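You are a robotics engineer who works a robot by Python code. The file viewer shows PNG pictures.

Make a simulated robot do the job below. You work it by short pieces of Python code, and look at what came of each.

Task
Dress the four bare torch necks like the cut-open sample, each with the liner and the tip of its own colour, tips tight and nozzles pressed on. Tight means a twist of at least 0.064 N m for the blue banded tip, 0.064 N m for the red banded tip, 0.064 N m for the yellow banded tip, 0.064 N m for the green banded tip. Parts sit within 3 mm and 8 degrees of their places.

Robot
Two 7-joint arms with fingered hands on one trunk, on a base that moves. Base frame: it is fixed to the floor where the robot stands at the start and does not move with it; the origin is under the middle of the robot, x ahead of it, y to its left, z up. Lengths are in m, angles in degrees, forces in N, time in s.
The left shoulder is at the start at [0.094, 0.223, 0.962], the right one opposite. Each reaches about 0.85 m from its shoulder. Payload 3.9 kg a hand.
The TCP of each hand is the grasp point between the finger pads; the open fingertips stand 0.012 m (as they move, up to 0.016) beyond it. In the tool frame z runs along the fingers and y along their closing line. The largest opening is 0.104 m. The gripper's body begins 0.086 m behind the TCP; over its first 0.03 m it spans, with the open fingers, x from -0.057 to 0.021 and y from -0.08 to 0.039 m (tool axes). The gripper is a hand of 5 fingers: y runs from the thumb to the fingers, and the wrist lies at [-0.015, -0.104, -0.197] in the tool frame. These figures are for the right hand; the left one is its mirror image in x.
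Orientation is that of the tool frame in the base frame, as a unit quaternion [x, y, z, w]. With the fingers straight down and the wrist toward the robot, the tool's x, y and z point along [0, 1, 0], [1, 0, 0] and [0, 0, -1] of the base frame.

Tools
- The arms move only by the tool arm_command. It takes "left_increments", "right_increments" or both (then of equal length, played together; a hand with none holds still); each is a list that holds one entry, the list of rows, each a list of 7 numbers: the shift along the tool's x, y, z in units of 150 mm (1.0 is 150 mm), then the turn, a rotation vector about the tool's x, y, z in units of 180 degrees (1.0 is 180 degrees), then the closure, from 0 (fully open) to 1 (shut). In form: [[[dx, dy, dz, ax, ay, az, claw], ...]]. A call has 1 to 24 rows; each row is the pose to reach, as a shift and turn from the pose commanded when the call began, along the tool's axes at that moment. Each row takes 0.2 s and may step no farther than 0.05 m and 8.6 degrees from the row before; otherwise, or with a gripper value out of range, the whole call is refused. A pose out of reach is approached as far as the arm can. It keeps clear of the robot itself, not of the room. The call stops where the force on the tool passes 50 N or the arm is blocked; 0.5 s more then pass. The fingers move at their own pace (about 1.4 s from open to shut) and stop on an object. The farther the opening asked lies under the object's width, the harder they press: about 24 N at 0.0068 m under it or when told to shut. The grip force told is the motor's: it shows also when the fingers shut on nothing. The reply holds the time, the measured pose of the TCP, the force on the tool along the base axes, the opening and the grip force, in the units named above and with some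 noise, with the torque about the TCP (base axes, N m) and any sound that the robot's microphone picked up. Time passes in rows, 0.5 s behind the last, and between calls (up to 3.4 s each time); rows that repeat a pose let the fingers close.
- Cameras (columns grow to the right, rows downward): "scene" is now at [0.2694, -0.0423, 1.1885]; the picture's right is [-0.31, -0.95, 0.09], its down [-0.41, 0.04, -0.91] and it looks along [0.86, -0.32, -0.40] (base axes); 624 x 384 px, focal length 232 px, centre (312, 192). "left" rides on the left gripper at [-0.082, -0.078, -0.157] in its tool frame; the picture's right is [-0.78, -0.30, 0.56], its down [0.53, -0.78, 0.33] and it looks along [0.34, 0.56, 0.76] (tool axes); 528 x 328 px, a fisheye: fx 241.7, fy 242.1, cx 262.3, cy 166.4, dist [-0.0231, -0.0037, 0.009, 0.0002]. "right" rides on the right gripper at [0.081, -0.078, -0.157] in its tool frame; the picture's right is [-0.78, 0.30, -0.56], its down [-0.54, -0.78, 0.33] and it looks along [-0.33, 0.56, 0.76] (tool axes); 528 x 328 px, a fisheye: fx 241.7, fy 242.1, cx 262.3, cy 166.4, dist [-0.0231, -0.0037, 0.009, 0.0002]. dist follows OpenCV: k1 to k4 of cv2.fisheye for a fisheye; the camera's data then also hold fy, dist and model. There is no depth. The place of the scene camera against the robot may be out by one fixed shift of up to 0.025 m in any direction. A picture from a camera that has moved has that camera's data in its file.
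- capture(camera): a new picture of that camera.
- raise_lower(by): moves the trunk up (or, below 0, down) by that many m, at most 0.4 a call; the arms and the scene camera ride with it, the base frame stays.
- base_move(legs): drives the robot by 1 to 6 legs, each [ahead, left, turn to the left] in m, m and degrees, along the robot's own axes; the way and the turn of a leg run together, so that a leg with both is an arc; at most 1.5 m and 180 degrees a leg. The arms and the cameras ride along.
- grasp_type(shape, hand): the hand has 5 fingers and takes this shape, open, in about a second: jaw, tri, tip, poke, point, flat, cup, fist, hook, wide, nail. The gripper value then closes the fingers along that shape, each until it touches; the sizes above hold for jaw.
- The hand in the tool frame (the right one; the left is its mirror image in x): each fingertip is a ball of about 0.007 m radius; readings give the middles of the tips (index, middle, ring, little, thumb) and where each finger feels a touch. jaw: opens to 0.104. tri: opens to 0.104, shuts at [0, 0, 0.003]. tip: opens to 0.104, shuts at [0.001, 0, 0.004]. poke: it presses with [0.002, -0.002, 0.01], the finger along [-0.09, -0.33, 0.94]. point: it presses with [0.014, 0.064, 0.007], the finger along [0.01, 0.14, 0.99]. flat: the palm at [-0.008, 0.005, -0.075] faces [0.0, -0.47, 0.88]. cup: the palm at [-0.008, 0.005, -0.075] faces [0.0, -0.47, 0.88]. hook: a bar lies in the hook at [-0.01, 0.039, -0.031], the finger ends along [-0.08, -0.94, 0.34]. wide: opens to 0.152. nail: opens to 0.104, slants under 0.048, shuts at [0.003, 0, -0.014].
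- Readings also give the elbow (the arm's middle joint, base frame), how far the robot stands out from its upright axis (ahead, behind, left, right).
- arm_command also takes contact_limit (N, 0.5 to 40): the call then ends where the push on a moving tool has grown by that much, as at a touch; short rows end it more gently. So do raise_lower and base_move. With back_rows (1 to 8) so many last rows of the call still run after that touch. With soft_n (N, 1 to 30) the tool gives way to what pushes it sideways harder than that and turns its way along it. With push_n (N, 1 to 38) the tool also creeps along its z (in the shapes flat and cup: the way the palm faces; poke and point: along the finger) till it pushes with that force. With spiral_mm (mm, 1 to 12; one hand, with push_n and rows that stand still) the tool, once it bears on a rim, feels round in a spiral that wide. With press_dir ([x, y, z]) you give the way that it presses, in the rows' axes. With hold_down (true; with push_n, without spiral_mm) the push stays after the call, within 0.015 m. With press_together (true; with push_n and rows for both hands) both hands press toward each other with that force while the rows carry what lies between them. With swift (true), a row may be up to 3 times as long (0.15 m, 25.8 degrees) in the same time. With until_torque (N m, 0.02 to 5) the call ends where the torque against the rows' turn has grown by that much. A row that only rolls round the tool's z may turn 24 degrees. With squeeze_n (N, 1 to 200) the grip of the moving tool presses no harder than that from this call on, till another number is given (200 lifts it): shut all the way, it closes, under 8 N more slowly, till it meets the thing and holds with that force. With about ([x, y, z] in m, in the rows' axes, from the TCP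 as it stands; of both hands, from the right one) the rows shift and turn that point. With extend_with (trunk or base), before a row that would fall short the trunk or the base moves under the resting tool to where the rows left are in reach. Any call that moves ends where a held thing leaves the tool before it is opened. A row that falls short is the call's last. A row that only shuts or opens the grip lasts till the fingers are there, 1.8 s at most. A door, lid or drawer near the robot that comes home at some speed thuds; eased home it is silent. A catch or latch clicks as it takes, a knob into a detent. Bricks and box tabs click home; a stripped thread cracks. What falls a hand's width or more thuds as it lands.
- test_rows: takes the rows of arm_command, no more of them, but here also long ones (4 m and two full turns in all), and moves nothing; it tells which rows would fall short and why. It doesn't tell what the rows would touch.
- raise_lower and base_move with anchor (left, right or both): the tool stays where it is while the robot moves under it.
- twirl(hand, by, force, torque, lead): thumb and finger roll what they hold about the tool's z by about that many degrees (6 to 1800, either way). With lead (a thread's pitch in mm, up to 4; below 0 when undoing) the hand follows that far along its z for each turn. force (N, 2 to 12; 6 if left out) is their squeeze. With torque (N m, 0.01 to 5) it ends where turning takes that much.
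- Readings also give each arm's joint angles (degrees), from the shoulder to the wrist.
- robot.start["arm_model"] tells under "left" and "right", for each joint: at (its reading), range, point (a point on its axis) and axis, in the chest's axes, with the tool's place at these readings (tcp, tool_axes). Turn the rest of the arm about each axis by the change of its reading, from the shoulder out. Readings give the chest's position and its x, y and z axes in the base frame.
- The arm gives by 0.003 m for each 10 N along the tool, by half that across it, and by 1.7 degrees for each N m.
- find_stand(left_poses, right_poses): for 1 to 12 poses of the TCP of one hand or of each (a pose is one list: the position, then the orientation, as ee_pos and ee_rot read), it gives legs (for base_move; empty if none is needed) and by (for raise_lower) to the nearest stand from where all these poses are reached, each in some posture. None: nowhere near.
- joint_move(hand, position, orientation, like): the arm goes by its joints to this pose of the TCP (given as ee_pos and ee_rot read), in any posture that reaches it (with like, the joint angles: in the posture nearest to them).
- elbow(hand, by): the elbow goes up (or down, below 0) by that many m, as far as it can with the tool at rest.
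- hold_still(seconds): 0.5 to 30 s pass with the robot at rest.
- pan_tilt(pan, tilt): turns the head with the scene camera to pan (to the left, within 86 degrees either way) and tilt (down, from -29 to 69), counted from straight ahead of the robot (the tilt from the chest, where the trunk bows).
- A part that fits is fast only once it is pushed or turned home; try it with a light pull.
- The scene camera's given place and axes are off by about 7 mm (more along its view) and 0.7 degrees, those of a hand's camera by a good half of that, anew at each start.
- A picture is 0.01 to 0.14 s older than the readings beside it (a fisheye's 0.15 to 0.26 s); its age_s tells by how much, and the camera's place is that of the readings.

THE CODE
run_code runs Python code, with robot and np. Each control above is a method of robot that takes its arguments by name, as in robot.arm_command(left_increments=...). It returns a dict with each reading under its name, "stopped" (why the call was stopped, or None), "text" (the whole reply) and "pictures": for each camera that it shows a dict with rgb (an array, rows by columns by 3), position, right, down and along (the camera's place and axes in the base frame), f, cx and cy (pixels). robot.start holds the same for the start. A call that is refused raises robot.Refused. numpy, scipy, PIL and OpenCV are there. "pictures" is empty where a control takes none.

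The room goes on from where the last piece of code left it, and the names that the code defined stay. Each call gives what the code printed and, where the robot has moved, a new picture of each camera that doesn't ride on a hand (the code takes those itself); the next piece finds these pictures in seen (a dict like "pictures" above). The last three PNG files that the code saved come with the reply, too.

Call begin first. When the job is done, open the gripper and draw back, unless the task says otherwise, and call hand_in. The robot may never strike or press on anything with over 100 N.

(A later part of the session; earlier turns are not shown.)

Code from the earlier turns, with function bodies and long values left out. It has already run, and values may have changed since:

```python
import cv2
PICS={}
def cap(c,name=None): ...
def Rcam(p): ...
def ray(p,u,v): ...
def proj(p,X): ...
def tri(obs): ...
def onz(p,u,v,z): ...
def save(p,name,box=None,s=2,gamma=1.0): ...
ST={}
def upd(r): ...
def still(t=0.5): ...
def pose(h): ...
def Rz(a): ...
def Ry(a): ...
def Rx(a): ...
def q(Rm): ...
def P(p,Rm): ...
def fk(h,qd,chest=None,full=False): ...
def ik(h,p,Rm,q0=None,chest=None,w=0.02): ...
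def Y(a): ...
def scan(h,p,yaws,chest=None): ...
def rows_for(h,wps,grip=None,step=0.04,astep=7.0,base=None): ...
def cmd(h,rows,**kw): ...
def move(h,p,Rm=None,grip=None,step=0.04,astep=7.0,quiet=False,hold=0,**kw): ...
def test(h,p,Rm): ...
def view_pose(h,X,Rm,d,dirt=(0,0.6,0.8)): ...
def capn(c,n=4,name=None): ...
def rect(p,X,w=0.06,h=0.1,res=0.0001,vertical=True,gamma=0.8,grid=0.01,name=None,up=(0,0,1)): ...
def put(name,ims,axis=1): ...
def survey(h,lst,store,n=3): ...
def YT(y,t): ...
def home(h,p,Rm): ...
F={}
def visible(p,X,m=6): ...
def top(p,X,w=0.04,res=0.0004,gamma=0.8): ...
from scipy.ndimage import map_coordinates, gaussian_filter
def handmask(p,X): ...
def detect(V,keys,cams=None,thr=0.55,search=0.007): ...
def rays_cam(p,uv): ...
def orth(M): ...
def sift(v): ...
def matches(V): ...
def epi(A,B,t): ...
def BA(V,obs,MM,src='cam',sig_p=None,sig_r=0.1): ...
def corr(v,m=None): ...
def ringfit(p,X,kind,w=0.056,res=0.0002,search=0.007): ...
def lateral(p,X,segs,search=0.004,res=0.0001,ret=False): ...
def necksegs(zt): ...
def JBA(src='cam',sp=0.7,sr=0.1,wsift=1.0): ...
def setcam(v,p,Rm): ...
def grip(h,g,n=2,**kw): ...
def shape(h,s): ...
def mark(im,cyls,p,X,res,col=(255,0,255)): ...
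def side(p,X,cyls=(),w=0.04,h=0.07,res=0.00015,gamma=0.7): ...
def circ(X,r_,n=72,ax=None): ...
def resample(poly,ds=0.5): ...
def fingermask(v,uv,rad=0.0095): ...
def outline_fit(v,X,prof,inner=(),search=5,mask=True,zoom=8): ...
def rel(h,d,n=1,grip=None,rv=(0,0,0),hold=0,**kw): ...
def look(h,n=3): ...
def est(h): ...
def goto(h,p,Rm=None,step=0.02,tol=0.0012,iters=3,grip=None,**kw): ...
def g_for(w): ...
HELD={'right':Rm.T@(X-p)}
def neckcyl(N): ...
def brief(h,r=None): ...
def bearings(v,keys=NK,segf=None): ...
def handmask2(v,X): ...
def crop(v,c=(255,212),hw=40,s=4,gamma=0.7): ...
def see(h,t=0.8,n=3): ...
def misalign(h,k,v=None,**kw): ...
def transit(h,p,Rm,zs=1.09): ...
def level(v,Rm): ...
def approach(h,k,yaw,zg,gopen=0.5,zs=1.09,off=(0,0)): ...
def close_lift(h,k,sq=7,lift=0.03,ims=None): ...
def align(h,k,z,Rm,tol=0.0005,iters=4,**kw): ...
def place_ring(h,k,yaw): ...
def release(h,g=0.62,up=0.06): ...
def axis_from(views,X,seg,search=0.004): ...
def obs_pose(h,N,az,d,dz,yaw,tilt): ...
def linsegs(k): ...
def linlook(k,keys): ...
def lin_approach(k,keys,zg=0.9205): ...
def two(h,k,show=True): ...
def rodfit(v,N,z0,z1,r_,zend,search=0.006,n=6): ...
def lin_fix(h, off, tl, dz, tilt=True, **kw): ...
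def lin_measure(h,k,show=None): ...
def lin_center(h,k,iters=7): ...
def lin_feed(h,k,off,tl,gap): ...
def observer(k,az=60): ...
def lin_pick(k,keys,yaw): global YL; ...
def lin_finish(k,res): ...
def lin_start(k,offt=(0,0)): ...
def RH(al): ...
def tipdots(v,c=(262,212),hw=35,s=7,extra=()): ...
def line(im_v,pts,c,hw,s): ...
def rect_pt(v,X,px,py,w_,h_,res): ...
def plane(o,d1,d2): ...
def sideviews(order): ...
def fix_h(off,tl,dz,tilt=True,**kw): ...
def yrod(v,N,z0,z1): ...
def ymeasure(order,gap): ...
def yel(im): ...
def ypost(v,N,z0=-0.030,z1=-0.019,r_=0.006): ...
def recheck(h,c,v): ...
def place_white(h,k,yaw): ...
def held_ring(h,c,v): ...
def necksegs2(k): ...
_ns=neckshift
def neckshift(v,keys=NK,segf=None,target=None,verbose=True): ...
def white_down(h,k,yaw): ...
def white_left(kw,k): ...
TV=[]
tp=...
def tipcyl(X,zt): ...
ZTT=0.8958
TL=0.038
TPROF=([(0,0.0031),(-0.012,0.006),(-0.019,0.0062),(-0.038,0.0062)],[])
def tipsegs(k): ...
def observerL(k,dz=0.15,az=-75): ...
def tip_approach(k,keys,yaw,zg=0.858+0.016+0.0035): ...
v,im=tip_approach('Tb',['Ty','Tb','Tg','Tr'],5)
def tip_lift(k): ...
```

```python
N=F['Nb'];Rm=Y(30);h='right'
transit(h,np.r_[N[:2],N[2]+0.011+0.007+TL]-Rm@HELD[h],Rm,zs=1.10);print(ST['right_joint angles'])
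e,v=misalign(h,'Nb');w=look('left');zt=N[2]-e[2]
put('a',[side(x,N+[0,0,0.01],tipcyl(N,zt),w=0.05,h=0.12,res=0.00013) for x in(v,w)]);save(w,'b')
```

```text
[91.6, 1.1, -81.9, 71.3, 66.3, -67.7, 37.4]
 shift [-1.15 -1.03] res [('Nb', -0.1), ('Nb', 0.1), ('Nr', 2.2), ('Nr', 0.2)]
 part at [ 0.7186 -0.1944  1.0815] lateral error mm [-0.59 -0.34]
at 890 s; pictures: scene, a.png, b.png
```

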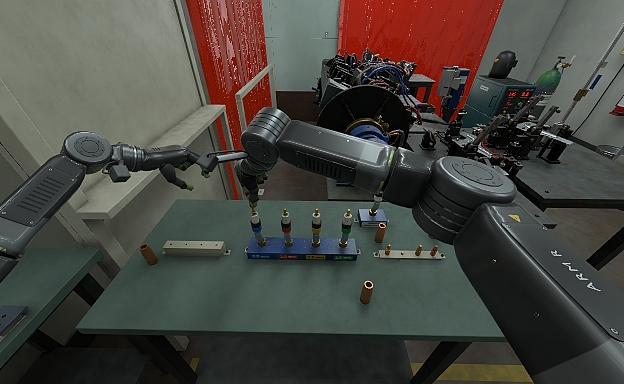

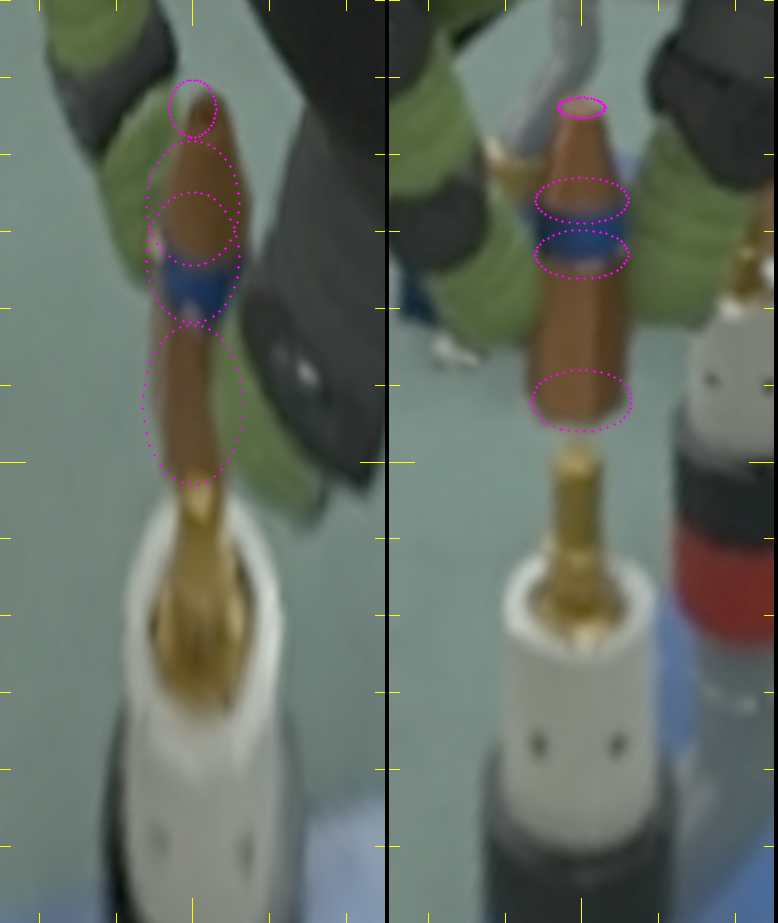

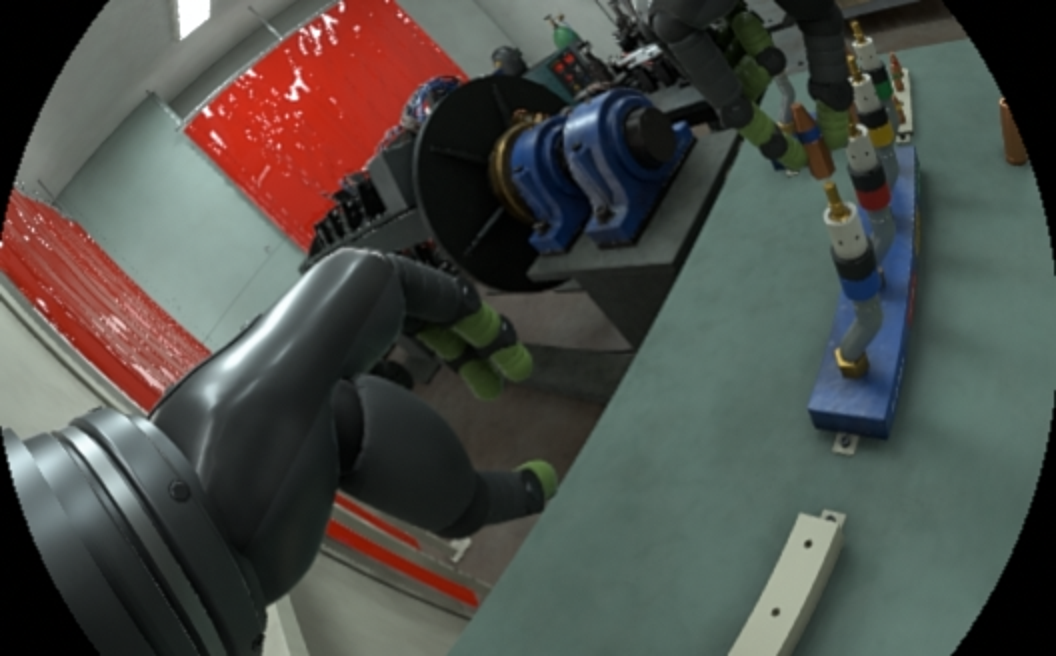

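```python
def redness(im):
    im=im.astype(np.float32);return np.clip((im[...,0]-im[...,1])/(im.sum(2)+30)*3,-0.05,0.25)
def edges(v,N,z0,z1,r_,fn,search=0.004,one=None):
    res=0.0001;y=fn(rect(v,np.r_[N[:2],(z0+z1)/2],0.05,z1-z0,res,gamma=1.0,grid=0)).mean(0);g=gaussian_filter(np.gradient(y),4)
    a=(np.arange(len(y))-len(y)/2)*res;offs=np.arange(-search,search,0.00005)
    l=np.interp(offs-r_,a,g);rr=-np.interp(offs+r_,a,g)
    s=l if one=='l' else rr if one=='r' else np.sqrt(np.maximum(l,0)*np.maximum(rr,0))+0.1*(l+rr)
    return offs[np.argmax(s)]
def collar_off(v,k):
    N=F[k];return lateral(v,N,[(N[2]-0.063,N[2]-0.051,0.013)],search=0.003)[0]
def tip_measure(k):
    h='right';N=F[k];v=see(h);w=look('left');p,Rm=v['tool'];zt=(p+Rm@HELD[h])[2];zb=zt-TL;A=[];y=[];t=[];ims=[]
    for x in(v,w):
        d=N-x['position'];ex=np.cross(d,[0,0,1.]);ex/=np.linalg.norm(ex)
        ot=edges(x,N,zt-0.007,zt-0.003,0.0046 if x is v else 0.0044,redness)
        ob=edges(x,N,zb+0.002,zb+0.009,0.0062,redness,one='l' if x is v else None)
        n1=collar_off(x,k);n2=edges(x,N,N[2]-0.028,N[2]-0.018,0.010,lambda im:im.astype(np.float32).mean(2))
        no=n1 if abs(n1-n2)<0.0008 else np.median([n1,n2,neckshift(x,target=k,verbose=False)@ex])
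        sl=(ot-ob)/(TL-0.005-0.0055);o=ob-sl*0.0055
        print('   ',x['cam'],'top %.1f bottom %.1f collar %.1f diffuser %.1f'%(ot*1000,ob*1000,n1*1000,n2*1000))
        A.append(ex[:2]);y.append(o-no);t.append(sl)
        im=side(x,N+[0,0,0.0],[],w=0.04,h=0.13,res=0.00016);H,Wd=im.shape[:2]
        for oo,zz in((ot,zt-0.005),(ob,zb+0.0055),(no,N[2]-0.022),(no,N[2]-0.056)): cv2.circle(im,(int(round(Wd/2+oo/0.00016)),int(round(H/2-(zz-N[2])/0.00016))),2,(255,0,255),-1)
        ims.append(im)
    off=np.linalg.solve(A,y);tl=np.linalg.solve(A,t)
    print(' bottom off',(off*1000).round(2),'lean',np.degrees(tl).round(1),'bottom over stud top %.1f'%((zb-N[2])*1000),ST['right_width'],ST['right_finger_force'])
    return off,tl,zb-N[2],ims
def tip_fix(off,tl,dz,tilt=True,**kw):
    rv=np.array([tl[1],-tl[0],0]) if tilt else np.zeros(3)
    assert np.linalg.norm(rv)<0.14 and np.linalg.norm(off)<0.006
    d=np.r_[-off,dz]-np.cross(rv,[0,0,-(TL+HELD['right'][2])])
    return rel('right',d,n=int(abs(dz)/0.003)+1,rv=np.degrees(rv),**kw)
off,tl,gap,ims=tip_measure('Nb');put('a',ims);
```

```text
right top 1.4 bottom 1.3 collar 1.4 diffuser 1.2
    left top -0.9 bottom -0.9 collar 1.3 diffuser -0.2
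 bottom off [ 0.81 -0.09] lean [ 0.1 -0.3] bottom over stud top 18.0 0.0076 7.0
at 890 s; pictures: scene, a.png
```

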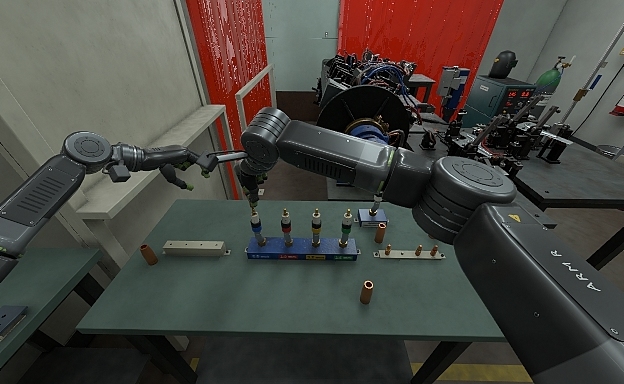

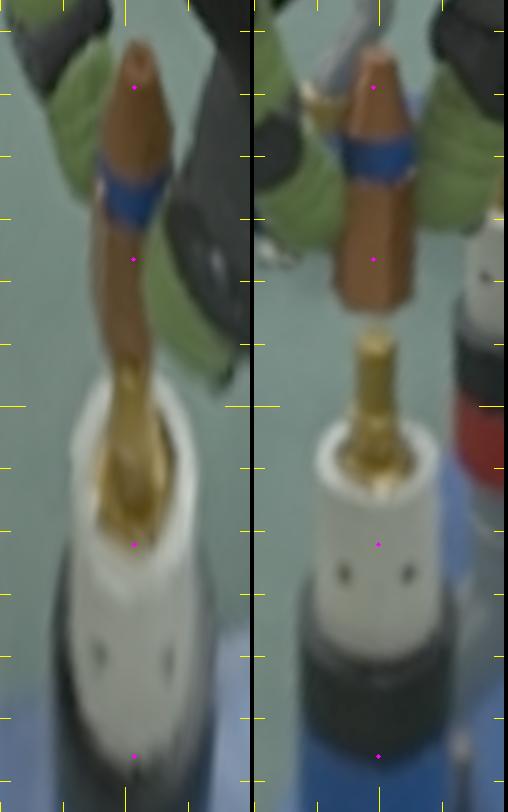

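```python
tip_fix(np.array([0.0006,0.0002]),np.radians([-0.7,-1.6]),0.013-gap)
off,tl,gap,ims=tip_measure('Nb')
if np.linalg.norm(off)>0.0007:
    tip_fix(off*0.8,tl,0,tilt=False);off,tl,gap,ims=tip_measure('Nb')
if np.linalg.norm(off)<0.0011:
    r=rel(h,(0,0,-0.021),n=14,contact_limit=2.5);print(brief(h))
    off,tl,gap,ims2=tip_measure('Nb');ims+=ims2;print(ST['right_mean force'])
put('a',ims);
```

```text
right top 1.6 bottom 2.5 collar 1.2 diffuser 1.5
    left top -0.5 bottom 0.4 collar 1.3 diffuser -0.2
 bottom off [-0.41 -1.41] lean [1.6 1.3] bottom over stud top 12.5 0.0076 6.8
    right top 0.3 bottom 0.9 collar 1.2 diffuser 1.1
    left top -2.3 bottom -1.2 collar 1.2 diffuser -0.2
 bottom off [ 0.87 -0.11] lean [2.2 0.6] bottom over stud top 12.7 0.0076 6.7
right p=[ 0.7218 -0.1937  1.0421] tilt=2.3 yaw=29.6 F=[-0.4, -1.3, 1.3] w=0.0074 gf=6.9 stop=stopped in row 13 (right hand): the force on the tool changed by as much as was asked; the commanded pose now lies on the row's line, as far along as the tool got
    right top 1.0 bottom 1.2 collar 1.3 diffuser 1.3
    left top -0.8 bottom -0.6 collar 1.3 diffuser -0.1
 bottom off [ 0.62 -0.14] lean [0.3 0.3] bottom over stud top -2.1 0.009 7.0
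[-1.03, 0.21, 1.04]
at 897 s; pictures: scene, a.png
```

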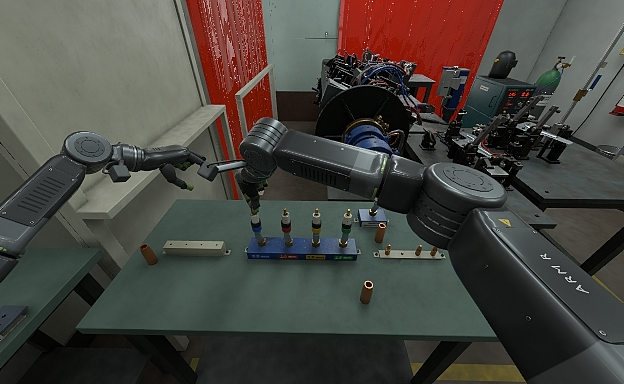

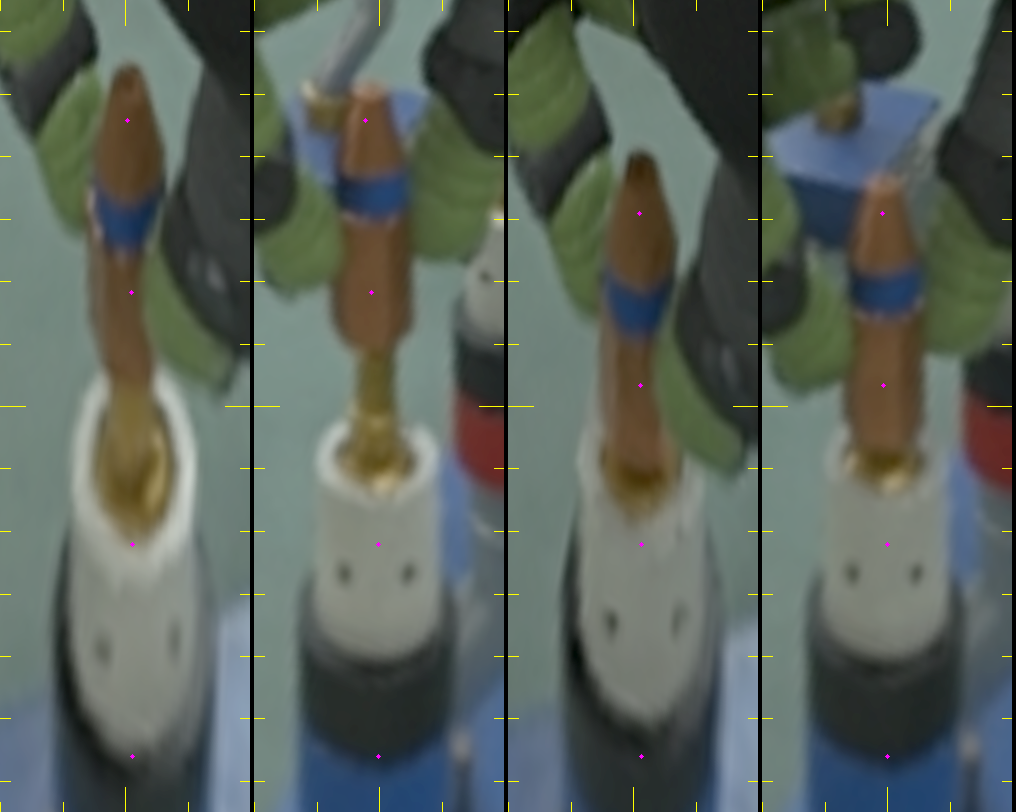

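```python
def tip_top(w,k,guess):
    """height of the tip's top over the stud top, from the side view"""
    N=F[k];s=neckshift(w,target=k,verbose=False);X=N+s
    res=0.0001;im=rect(w,X+[0,0,0.0],0.004,0.12,res,gamma=1.0,grid=0).astype(np.float32).mean(1)
    return im
def centre_on(k,z,yaw=30,off=(0.0008,0),tol=0.0006):
    h='right';Rm=Y(yaw)
    for it in range(5):
        v=see(h);w=look('left');p,Rt=v['tool'];s=neckshift(v,target=k,verbose=False)
        d=np.r_[(F[k]+s)[:2],z]-Rm@np.r_[off,0]-p;rv=level(v,Rm);print('  to go (tool axes)',(Rm.T@d*1000).round(1),rv.round(1))
        if np.linalg.norm(d[:2])<tol and abs(d[2])<0.001 and np.linalg.norm(rv)<0.7 or it==4: break
        r=rel(h,d,n=int(max(abs(d[2])/0.004,np.linalg.norm(rv)/6))+1,rv=rv if np.linalg.norm(rv)>0.5 else np.zeros(3),contact_limit=3)
    return v,w
def shots(k,v=None,w=None):
    N=F[k];v=v or see('right');w=w or look('left')
    return [side(w,N+[0,0,0.01],[(*N[:2],N[2]-0.0102+TL,0.003)],w=0.04,h=0.08,res=0.00016),crop(v,(252,212),36,5)]
grip(h,0.76,2)
v,w=centre_on('Nb',N[2]-0.0025+0.018);ims=shots('Nb',v,w)
r=upd(robot.twirl(hand='right',by=360,force=6,torque=0.05,lead=1.25));print(r['text'])
ims+=shots('Nb');put('a',ims);
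```

```text
to go (tool axes) [ 1.3 -2.4  2.3] [ 2.  -1.1  0.3]
  to go (tool axes) [-0.5  0.3 -1.2] [-0.1  0.2 -0.3]
  to go (tool axes) [-0.4 -0.2  0.8] [-0.1  0.2 -0.3]
time: 924.1
left_ee_pos: [0.8197, -0.0357, 1.0655]
left_ee_rot: [0.918, 0.336, 0.072, 0.197]
left_ft_force: [-0.4, -0.1, 0.9]
left_mean force: [0.07, 0.06, -0.17]
left_wrist_torque: [0.01, -0.02, -0.02]
left_width: 0.0342
left_finger_force: 0.0
left_shape: tri
left_fingertips: [[-0.0085, 0.0249, 0.0038], [0.0078, 0.0241, 0.0043], [0.0251, -0.0071, -0.0552], [0.0356, -0.0094, -0.0622], [-0.0004, -0.0264, 0.0033]]
left_joint angles: [61.8, 49.9, -39.7, 71.4, 99.2, -58.0, -40.3]
left_elbow: [0.4292, 0.1602, 1.1194]
right_ee_pos: [0.7194, -0.1943, 1.0384]
right_ee_rot: [0.499, 0.867, 0.001, 0.002]
right_ft_force: [-0.2, 0.0, 0.6]
right_mean force: [1.77, 0.98, 0.3]
right_wrist_torque: [0.05, 0.01, -0.02]
right_width: 0.0112
right_finger_force: 0.0
right_shape: tip
right_fingertips: [[0.0059, 0.0146, 0.0051], [-0.0077, -0.0027, -0.0507], [-0.0249, -0.0065, -0.0574], [-0.0361, -0.0071, -0.065], [-0.0047, -0.0152, 0.0024]]
right_joint angles: [89.0, 1.9, -82.8, 72.9, 63.8, -65.9, 38.4]
right_elbow: [0.489, -0.5265, 1.2041]
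trunk travel left (down, up): [-0.328, 0.063]
robot x, y, heading: [0.1692, -0.282, -5.9]
stands out: [0.666, 0.349, 0.544, 0.279]
chest position: [0.1458, -0.2747, 1.2145]
chest axes: [[0.9947, -0.1013, -0.0177], [0.1013, 0.9949, -0.0021], [0.0179, 0.0003, 0.9998]]
head pan, tilt: [0.0, 35.1]
fingers rolled: 371.0
strokes: 9
at 925 s; pictures: scene, a.png
```

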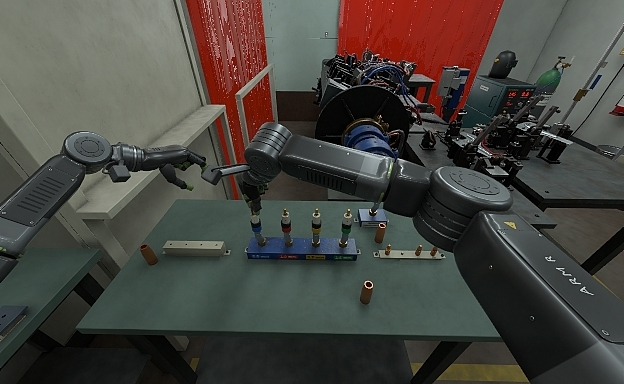

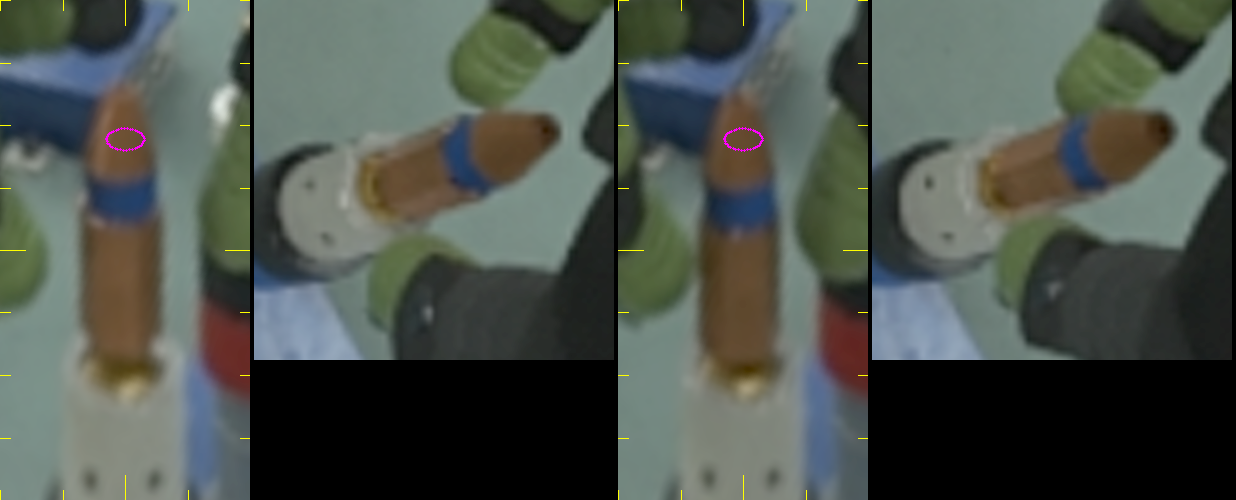

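```python
def band_h(w,k):
    """height of the colour band's middle over the black ring's lower edge, on the front line of the side view"""
    N=F[k];s=neckshift(w,target=k,verbose=False);X=N+s;d=X-w['position'];u=np.r_[d[:2]/np.linalg.norm(d[:2]),0]
    res=0.0001
    a=rect(w,X-u*0.006+[0,0,0.015],0.005,0.03,res,gamma=1.0,grid=0).astype(np.float32).mean(1);a=a/(a.sum(1,keepdims=True)+1)
    cop=np.median(np.r_[a[:30],a[-60:]],0);dd=np.linalg.norm(a-cop,axis=1);kx=np.convolve(dd,np.ones(65),'same');i=np.argmax(kx)
    lo,hi=max(0,i-50),i+50;ww=np.maximum(dd[lo:hi]-0.3*dd[lo:hi].max(),0);zb=0.030-(np.arange(lo,hi)[:len(ww)]@ww/ww.sum())*res
    b=rect(w,X-u*0.010+[0,0,-0.033],0.008,0.012,res,gamma=1.0,grid=0).astype(np.float32).mean((1,2));zr=-0.027-np.argmin(gaussian_filter(np.gradient(b),3))*res
    return zb*1000,zr*1000,(zb-zr)*1000
def tw(k,by,force,torque,lead=1.0):
    r=upd(robot.twirl(hand='right',by=by,force=force,torque=torque,lead=lead))
    extra=r['text'].split('head pan, tilt')[1].split('\n')[1:]
    print('twirl',by,force,torque,'->',r['stopped'],extra,'z',r['right_ee_pos'][2],'meanF',r.get('right_mean force'))
    v=see('right',0.5);w=look('left');print('  band',np.round(band_h(w,k),2));return r,v,w
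w=look('left');print(band_h(w,'Nb'))
r,v,w=tw('Nb',1080,6,0.05);ims=shots('Nb',v,w);put('a',ims);
```

```text
(np.float64(20.125752183869327), np.float64(-30.8), np.float64(50.92575218386933))
twirl 1080 6 0.05 -> None ['fingers rolled: 1087.0', 'strokes: 27'] z 1.0363 meanF [0.86, 0.15, 0.2]
  band [ 16.85 -30.8   47.65]
at 981 s; pictures: scene, a.png
```

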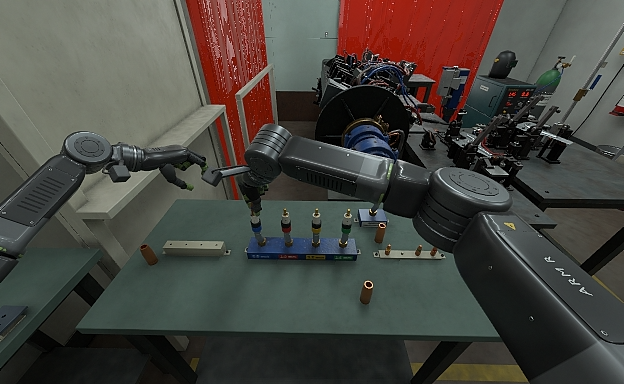

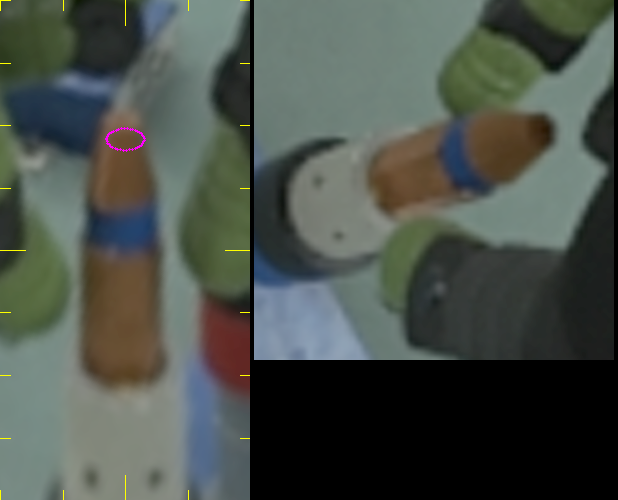

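```python
r,v,w=tw('Nb',1080,6,0.05);ims=shots('Nb',v,w);put('a',ims);print(r['text'][-400:])
```

```text
twirl 1080 6 0.05 -> the grip shut on nothing ['fingers rolled: 319.0', 'strokes: 10', 'stopped: the grip shut on nothing'] z 1.0363 meanF [0.11, 2.4, 0.12]
  band [ 18.22 -30.9   49.12]

right_elbow: [0.4857, -0.4625, 1.1856]
trunk travel left (down, up): [-0.328, 0.063]
robot x, y, heading: [0.1692, -0.282, -5.9]
stands out: [0.667, 0.349, 0.545, 0.283]
chest position: [0.145, -0.273, 1.2148]
chest axes: [[0.9947, -0.1012, -0.0179], [0.1012, 0.9949, -0.0031], [0.0181, 0.0013, 0.9998]]
head pan, tilt: [0.0, 35.1]
fingers rolled: 319.0
strokes: 10
stopped: the grip shut on nothing
at 1028 s; pictures: scene, a.png
```

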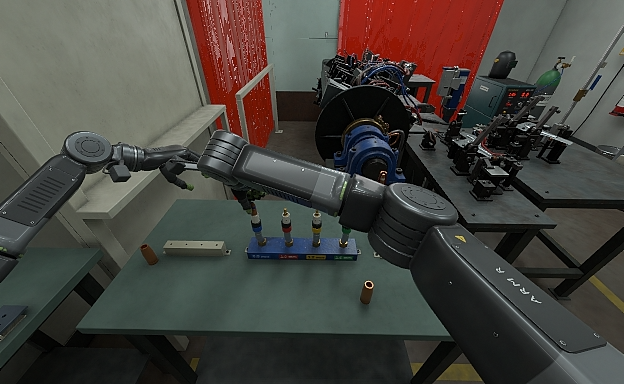

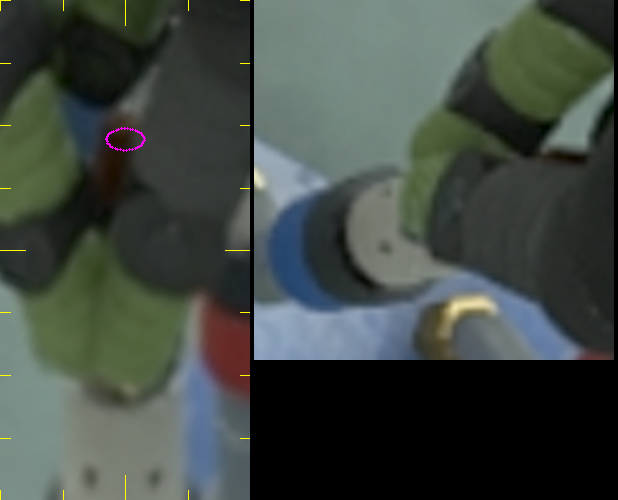

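```python
print(r['text']);print(brief('right'),v['tool'][0],F['Nb']);save(v,'a');save(w,'b',(330,0,500,180),5)
```

```text
time: 1027.4
left_ee_pos: [0.82, -0.0354, 1.0653]
left_ee_rot: [0.918, 0.336, 0.071, 0.197]
left_ft_force: [-0.2, -0.1, 0.1]
left_mean force: [0.0, 0.22, 0.05]
left_wrist_torque: [0.01, 0.01, 0.01]
left_width: 0.0342
left_finger_force: 0.0
left_shape: tri
left_fingertips: [[-0.0085, 0.0249, 0.0038], [0.0078, 0.0241, 0.0043], [0.0251, -0.0071, -0.0552], [0.0356, -0.0094, -0.0622], [-0.0004, -0.0264, 0.0033]]
left_joint angles: [61.8, 49.8, -39.7, 71.5, 99.0, -58.0, -40.1]
left_elbow: [0.4302, 0.1607, 1.1226]
right_ee_pos: [0.7203, -0.1832, 1.0363]
right_ee_rot: [0.745, 0.667, 0.001, -0.003]
right_ft_force: [0.1, 2.4, -0.1]
right_mean force: [0.11, 2.4, 0.12]
right_wrist_torque: [-0.01, 0.03, 0.01]
right_width: 0.0
right_finger_force: 9.2
right_shape: tip
right_fingertips: [[0.0026, 0.0012, 0.0036], [-0.0076, -0.0037, -0.0566], [-0.0252, -0.0049, -0.0641], [-0.0369, -0.006, -0.0692], [-0.0001, -0.005, 0.0034]]
right_joint angles: [84.8, -9.8, -77.0, 66.0, 43.3, -88.9, 71.9]
right_elbow: [0.4857, -0.4625, 1.1856]
trunk travel left (down, up): [-0.328, 0.063]
robot x, y, heading: [0.1692, -0.282, -5.9]
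stands out: [0.667, 0.349, 0.545, 0.283]
chest position: [0.145, -0.273, 1.2148]
chest axes: [[0.9947, -0.1012, -0.0179], [0.1012, 0.9949, -0.0031], [0.0181, 0.0013, 0.9998]]
head pan, tilt: [0.0, 35.1]
fingers rolled: 319.0
strokes: 10
stopped: the grip shut on nothing
right p=[ 0.7212 -0.1831  1.0348] tilt=0.4 yaw=-6.3 F=[1.2, 0.8, 0.1] w=0.0 gf=7.4 stop=None [ 0.7208 -0.1829  1.0362] [ 0.7192 -0.1937  1.0254]
at 1028 s; pictures: a.png, b.png
```

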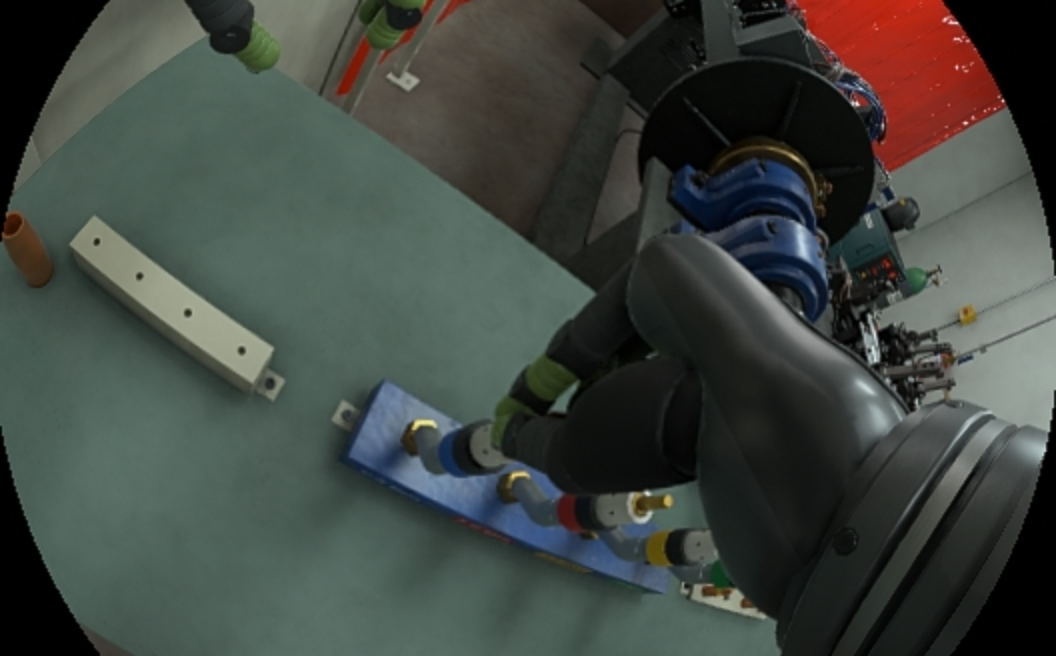

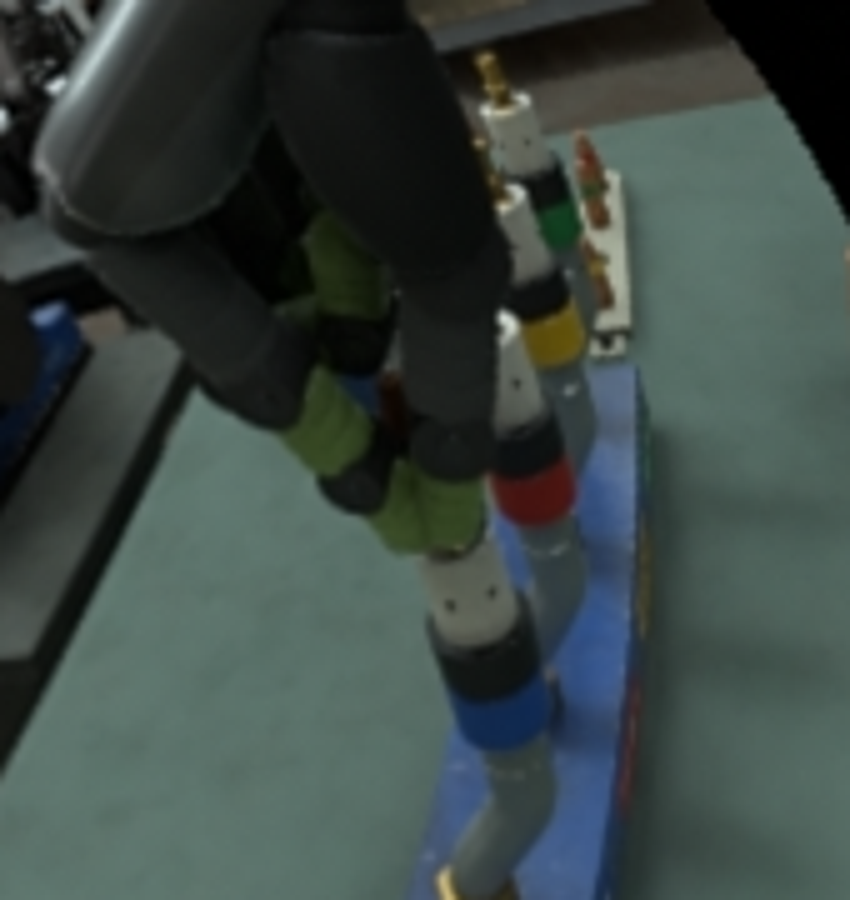

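```python
grip('right',0.7,2);print(brief('right'))
r=rel('right',(0,-0.006,0),n=2,contact_limit=3)
r=move('right',np.r_[F['Nb'][:2],1.037],Y(45),astep=6,contact_limit=4)
v,w=centre_on('Nb',F['Nb'][2]-0.009+0.018,yaw=45);print(band_h(w,'Nb'),ST['right_joint angles']);put('a',shots('Nb',v,w));
for y in(30,45,60,75): print(y,ik('right',np.r_[F['Nb'][:2],1.035],Y(y))[0].round(),test('right',np.r_[F['Nb'][:2],1.035],Y(y))[:60])
for y in(15,0,-10): print(y,test('right',np.r_[F['Nb'][:2],1.035],Y(y))[:160])
```

```text
right p=[ 0.7212 -0.1836  1.0348] tilt=0.4 yaw=-6.3 F=[0.3, 0.6, -0.1] w=0.0293 gf=0.1 stop=None
right p=[ 0.7188 -0.1944  1.0351] tilt=0.3 yaw=45.1 F=[1.2, 0.4, 0.1] w=0.0293 gf=0.1 stop=None err 2.1
  to go (tool axes) [-0.3 -0.2  1.2] [-0.1  0.3  0. ]
  to go (tool axes) [ 0.6  0.2 -0.4] [-0.1  0.3 -0. ]
  to go (tool axes) [-0.1  0.2 -0.1] [-0.1  0.3  0. ]
(np.float64(17.529113096923613), np.float64(-30.0), np.float64(47.52911309692361)) [86.9, 3.0, -80.8, 69.8, 72.4, -61.0, 17.5]
30 [ 89.   2. -84.  73.  64. -65.  39.] every row is in reach
right fingertips at the last pose, as 
45 [ 87.   3. -81.  69.  73. -61.  17.] every row is in reach
right fingertips at the last pose, as 
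60 [ 86.   2. -78.  63.  84. -61.  -7.] every row is in reach
right fingertips at the last pose, as 
75 [ 85.  -1. -75.  53.  94. -66. -30.] every row is in reach
right fingertips at the last pose, as 
15 every row is in reach
right fingertips at the last pose, as now bent (base frame): [[0.742, -0.187, 1.031], [0.718, -0.202, 1.082], [0.719, -0.219, 1.091], [0.7
0 every row is in reach
right fingertips at the last pose, as now bent (base frame): [[0.742, -0.193, 1.031], [0.715, -0.201, 1.082], [0.712, -0.218, 1.091], [0.7
-10 every row is in reach
right fingertips at the last pose, as now bent (base frame): [[0.742, -0.197, 1.031], [0.714, -0.2, 1.082], [0.708, -0.216, 1.091], [0.704
at 1036 s; pictures: scene, a.png
```

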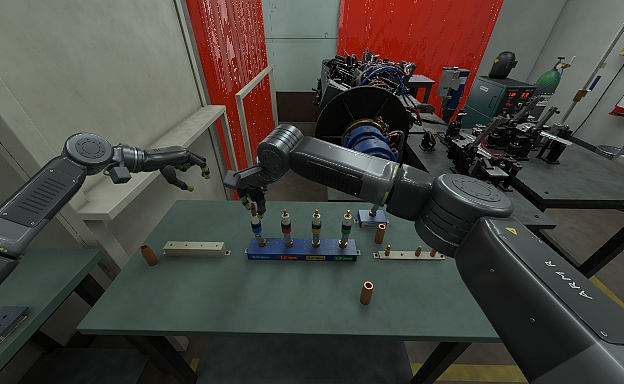

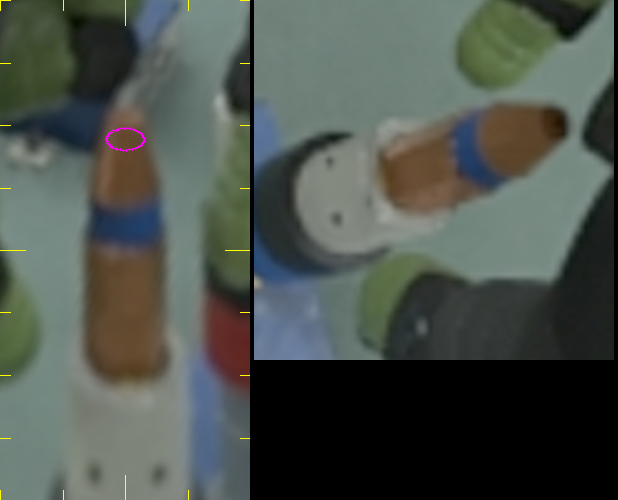

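```python
for k in('samp0','samp1','samp2'): PICS[k]['cam']='right'
sv=[corr(PICS[k]) for k in('samp0','samp1','samp2')]
XS,e=tri([(sv[0],296/2,397/2),(sv[1],403/2,229/2),(sv[2],426/2,214/2)]);print(XS,e)
def strip(v,X,z0,z1,rad,wd=0.03,res=0.00015):
    d=X-v['position'];u=np.r_[d[:2]/np.linalg.norm(d[:2]),0]
    return rect(v,np.r_[X[:2],(z0+z1)/2]-u*rad,wd,z1-z0,res,gamma=0.7,grid=0.005)
def stack(v,X,zc):
    """front lines at the tip's, the diffuser's and the ring's radius"""
    return [strip(v,X,zc-0.01,zc+0.1,r_,0.02,0.000125) for r_ in(0.006,0.010,0.0125)]
Nn=F['Nb']+neckshift(w,target='Nb',verbose=False)
put('a',stack(sv[2],XS,0.980)+stack(w,Nn,0.980));
```

```text
[ 0.8129 -0.5615  1.0572] [1.0, 0.7, 0.6]
at 1036 s; pictures: a.png
```

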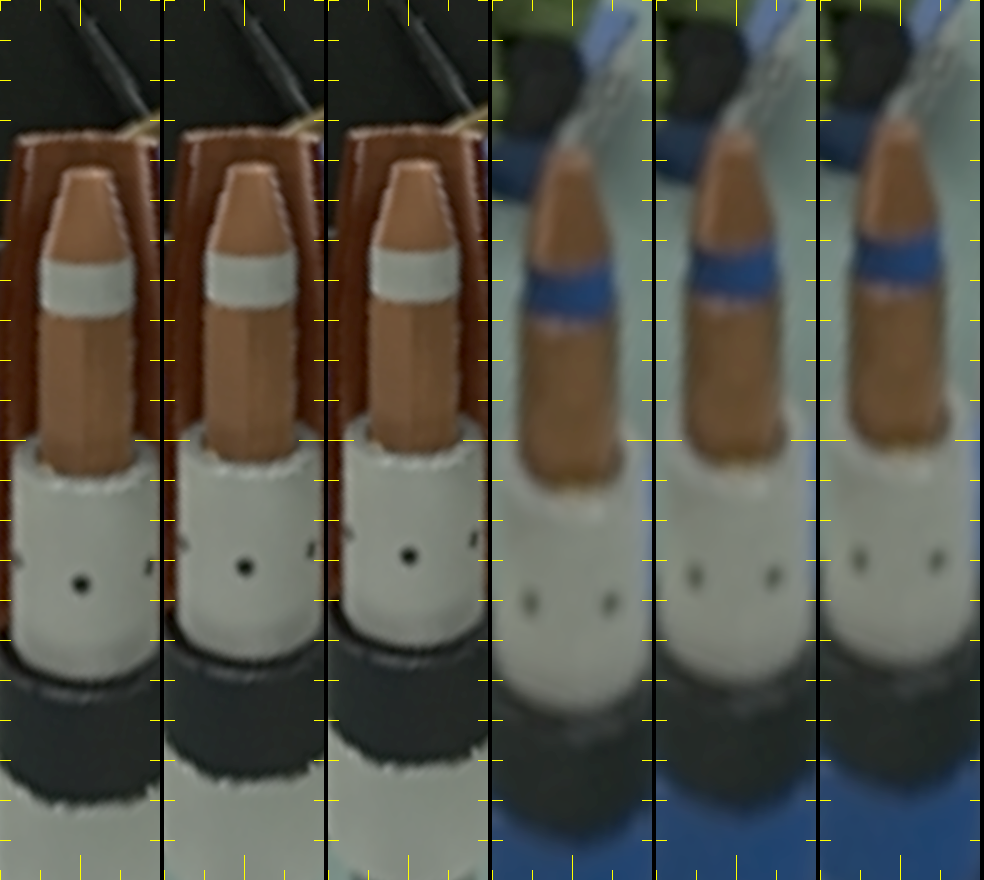

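```python
ims=shots('Nb',v,w)
r=upd(robot.twirl(hand='right',by=120,force=10,lead=1.1));print(r['text'].split('right_ee_pos')[1])
v=see('right',0.5);w=look('left');print(band_h(w,'Nb'));ims+=shots('Nb',v,w);put('a',ims);
```

```text
: [0.7208, -0.1935, 1.0337]
right_ee_rot: [0.71, 0.704, 0.001, -0.001]
right_ft_force: [-0.1, -0.1, 0.7]
right_mean force: [-0.01, -1.58, -0.27]
right_wrist_torque: [0.01, 0.0, 0.03]
right_width: 0.0168
right_finger_force: 0.0
right_shape: tip
right_fingertips: [[0.0011, 0.0148, 0.0044], [-0.0086, -0.0034, -0.0499], [-0.0245, -0.0065, -0.0564], [-0.0358, -0.0085, -0.0631], [-0.0004, -0.0155, 0.0028]]
right_joint angles: [82.1, -6.5, -74.2, 70.1, 41.7, -87.4, 65.6]
right_elbow: [0.4852, -0.4794, 1.1737]
trunk travel left (down, up): [-0.328, 0.063]
robot x, y, heading: [0.1692, -0.282, -5.9]
stands out: [0.666, 0.348, 0.544, 0.281]
chest position: [0.1457, -0.2733, 1.217]
chest axes: [[0.9947, -0.1013, -0.0172], [0.1012, 0.9949, -0.0023], [0.0173, 0.0006, 0.9998]]
head pan, tilt: [0.0, 35.1]
fingers rolled: 120.0
strokes: 3
(np.float64(17.332916550522214), np.float64(-30.3), np.float64(47.63291655052222))
at 1054 s; pictures: scene, a.png
```

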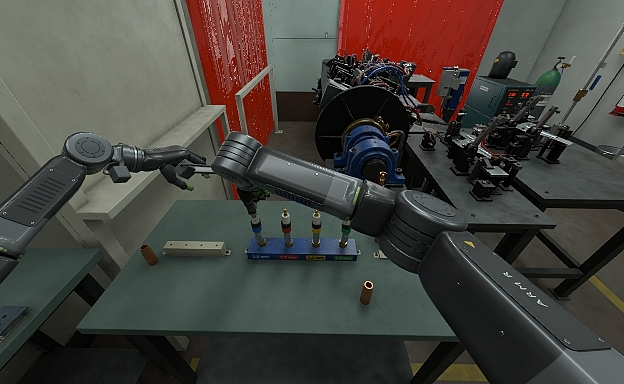

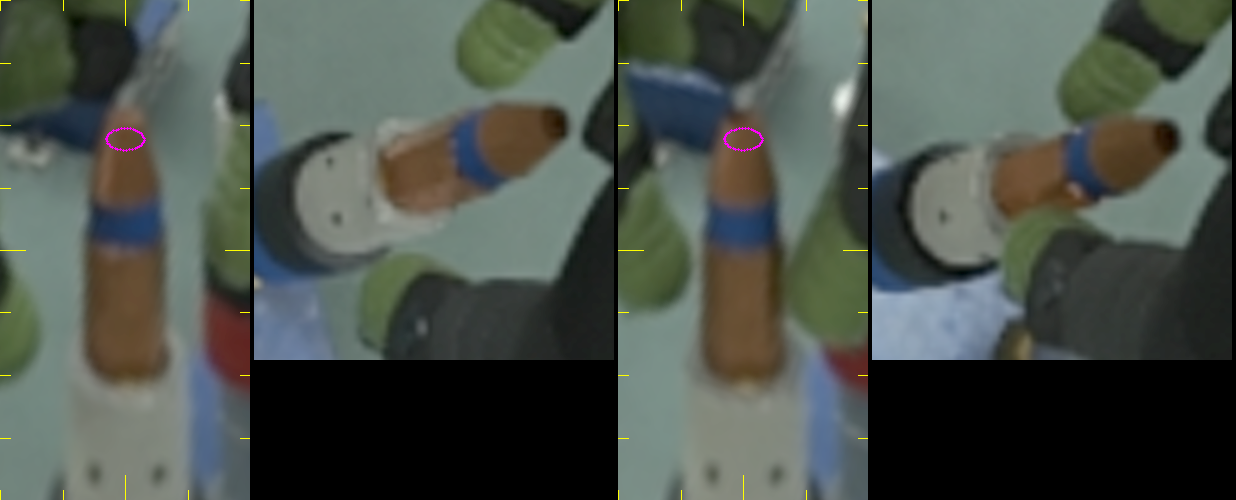

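```python
def torque(h,n=16):
    T=[];Fm=[]
    for i in range(n):
        r=still(0.5);T.append(r[h+'_wrist_torque']);Fm.append(r[h+'_mean force'])
    T=np.array(T);return T.mean(0),T[:,2].std()/np.sqrt(n),np.mean(Fm,0)
grip('right',0.7,2)
r=move('right',np.r_[F['Nb'][:2],1.036],Y(55),astep=6,contact_limit=4)
v,w=centre_on('Nb',F['Nb'][2]-0.0055+0.016,yaw=55,off=(0.0005,0))
print('free',torque('right',24))
grip('right',0.82,1);grip('right',1.0,3,squeeze_n=12);print(brief('right'),ST['right_touch'],ST['right_fingertips'])
print('gripped',torque('right',24));v=look('right');w=look('left');put('a',shots('Nb',v,w));
```

```text
right p=[ 0.7208 -0.1962  1.0356] tilt=0.3 yaw=54.8 F=[0.5, -0.8, -1.4] w=0.0324 gf=0.0 stop=None err 3.0
  to go (tool axes) [ 0.9 -0.4  0.6] [0.2 0.  0.2]
  to go (tool axes) [-0.2  0.   0.2] [ 0.2 -0.   0.2]
free (array([ 0.0033,  0.0046, -0.0029]), np.float64(0.0036074366989646595), array([-0.0254, -0.0275, -0.0529]))
right p=[ 0.719  -0.1955  1.036 ] tilt=0.3 yaw=54.6 F=[3.2, 0.3, 0.0] w=0.0073 gf=11.8 stop=None [[0.0027, 0.0078, 0.0039], None, None, None, [0.0005, -0.0048, 0.003]] [[0.0009, 0.0101, 0.0041], [-0.0086, -0.0023, -0.058], [-0.025, -0.0053, -0.0648], [-0.0368, -0.0049, -0.0708], [-0.0005, -0.0096, 0.0028]]
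gripped (array([ 0.0021, -0.0329, -0.0546]), np.float64(0.004038837784332041), array([ 3.4483, -0.2567, -0.0996]))
at 1088 s; pictures: scene, a.png
```

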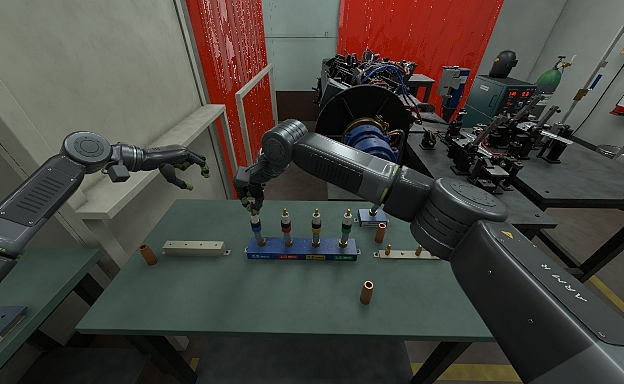

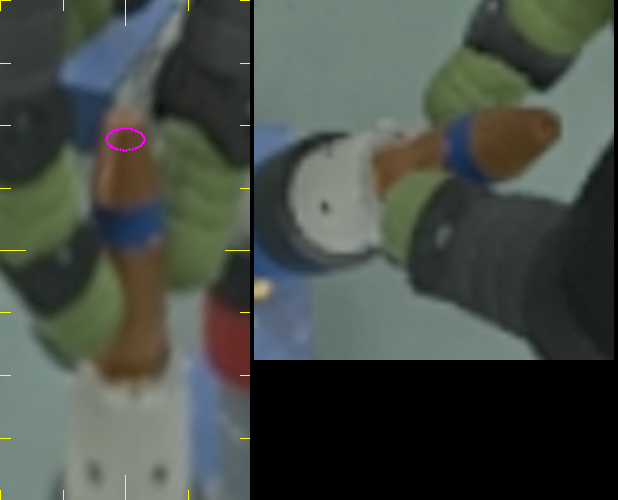

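```python
def axial(T,Fm,h='right',off=(0.0012,0.001)):
    """twist about the part's axis, which lies at off (tool x,y) from the TCP"""
    r_=pose(h)[1]@np.r_[off,0];return T[2]-np.cross(r_,Fm)[2]
ims=[]
for i in range(10):
    r=rel('right',(0,0,0),rv=(0,0,-4));T,se,Fm=torque('right',12)
    print(i,'yaw',round(np.degrees(np.arctan2(pose('right')[1][1,1],pose('right')[1][0,1])),1),'Tz %.3f +- %.3f'%(T[2],se),'axial %.3f'%axial(T,Fm),Fm.round(1),ST['right_finger_force'],ST['right_width'],[t for t in ST.get('right_touch',[]) if t])
    ims.append(side(look('left'),F['Nb']+[0,0,0.01],[],w=0.03,h=0.05,res=0.00016))
    if axial(T,Fm)>0.08 or np.linalg.norm(Fm)>7: break
put('a',[put(None,ims[:5]),put(None,ims[5:])] if len(ims)>5 else [put(None,ims)],0);
```

```text
0 yaw 51.1 Tz -0.013 +- 0.006 axial -0.007 [ 4.  -0.6  0. ] 11.6 0.0072 [[0.003, 0.0073, 0.0046], [0.0009, -0.0051, 0.0032]]
1 yaw 46.8 Tz 0.020 +- 0.004 axial 0.027 [ 4.4 -0.4 -0.1] 12.1 0.0067 [[0.0021, 0.0063, 0.0041], [0.0017, -0.0055, 0.0028]]
2 yaw 43.0 Tz 0.040 +- 0.005 axial 0.046 [ 3.8 -1.5 -0. ] 12.0 0.0067 [[0.0021, 0.0067, 0.0037], [0.0026, -0.0052, 0.003]]
3 yaw 39.2 Tz 0.061 +- 0.008 axial 0.065 [ 2.9 -1.9  0. ] 12.1 0.0067 [[0.0018, 0.0075, 0.0043], [0.0019, -0.0051, 0.0041]]
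4 yaw 35.0 Tz 0.067 +- 0.005 axial 0.074 [ 4.1 -0.4 -0. ] 11.6 0.0074 [[-0.0003, 0.0082, 0.0039], [0.0014, -0.0049, 0.0026]]
5 yaw 31.4 Tz -0.012 +- 0.007 axial -0.008 [3.6 7.9 0. ] 11.7 0.0058 [[0.0014, 0.0053, 0.0026], [0.0031, 0.0016, -0.0001]]
at 1128 s; pictures: scene, a.png
```

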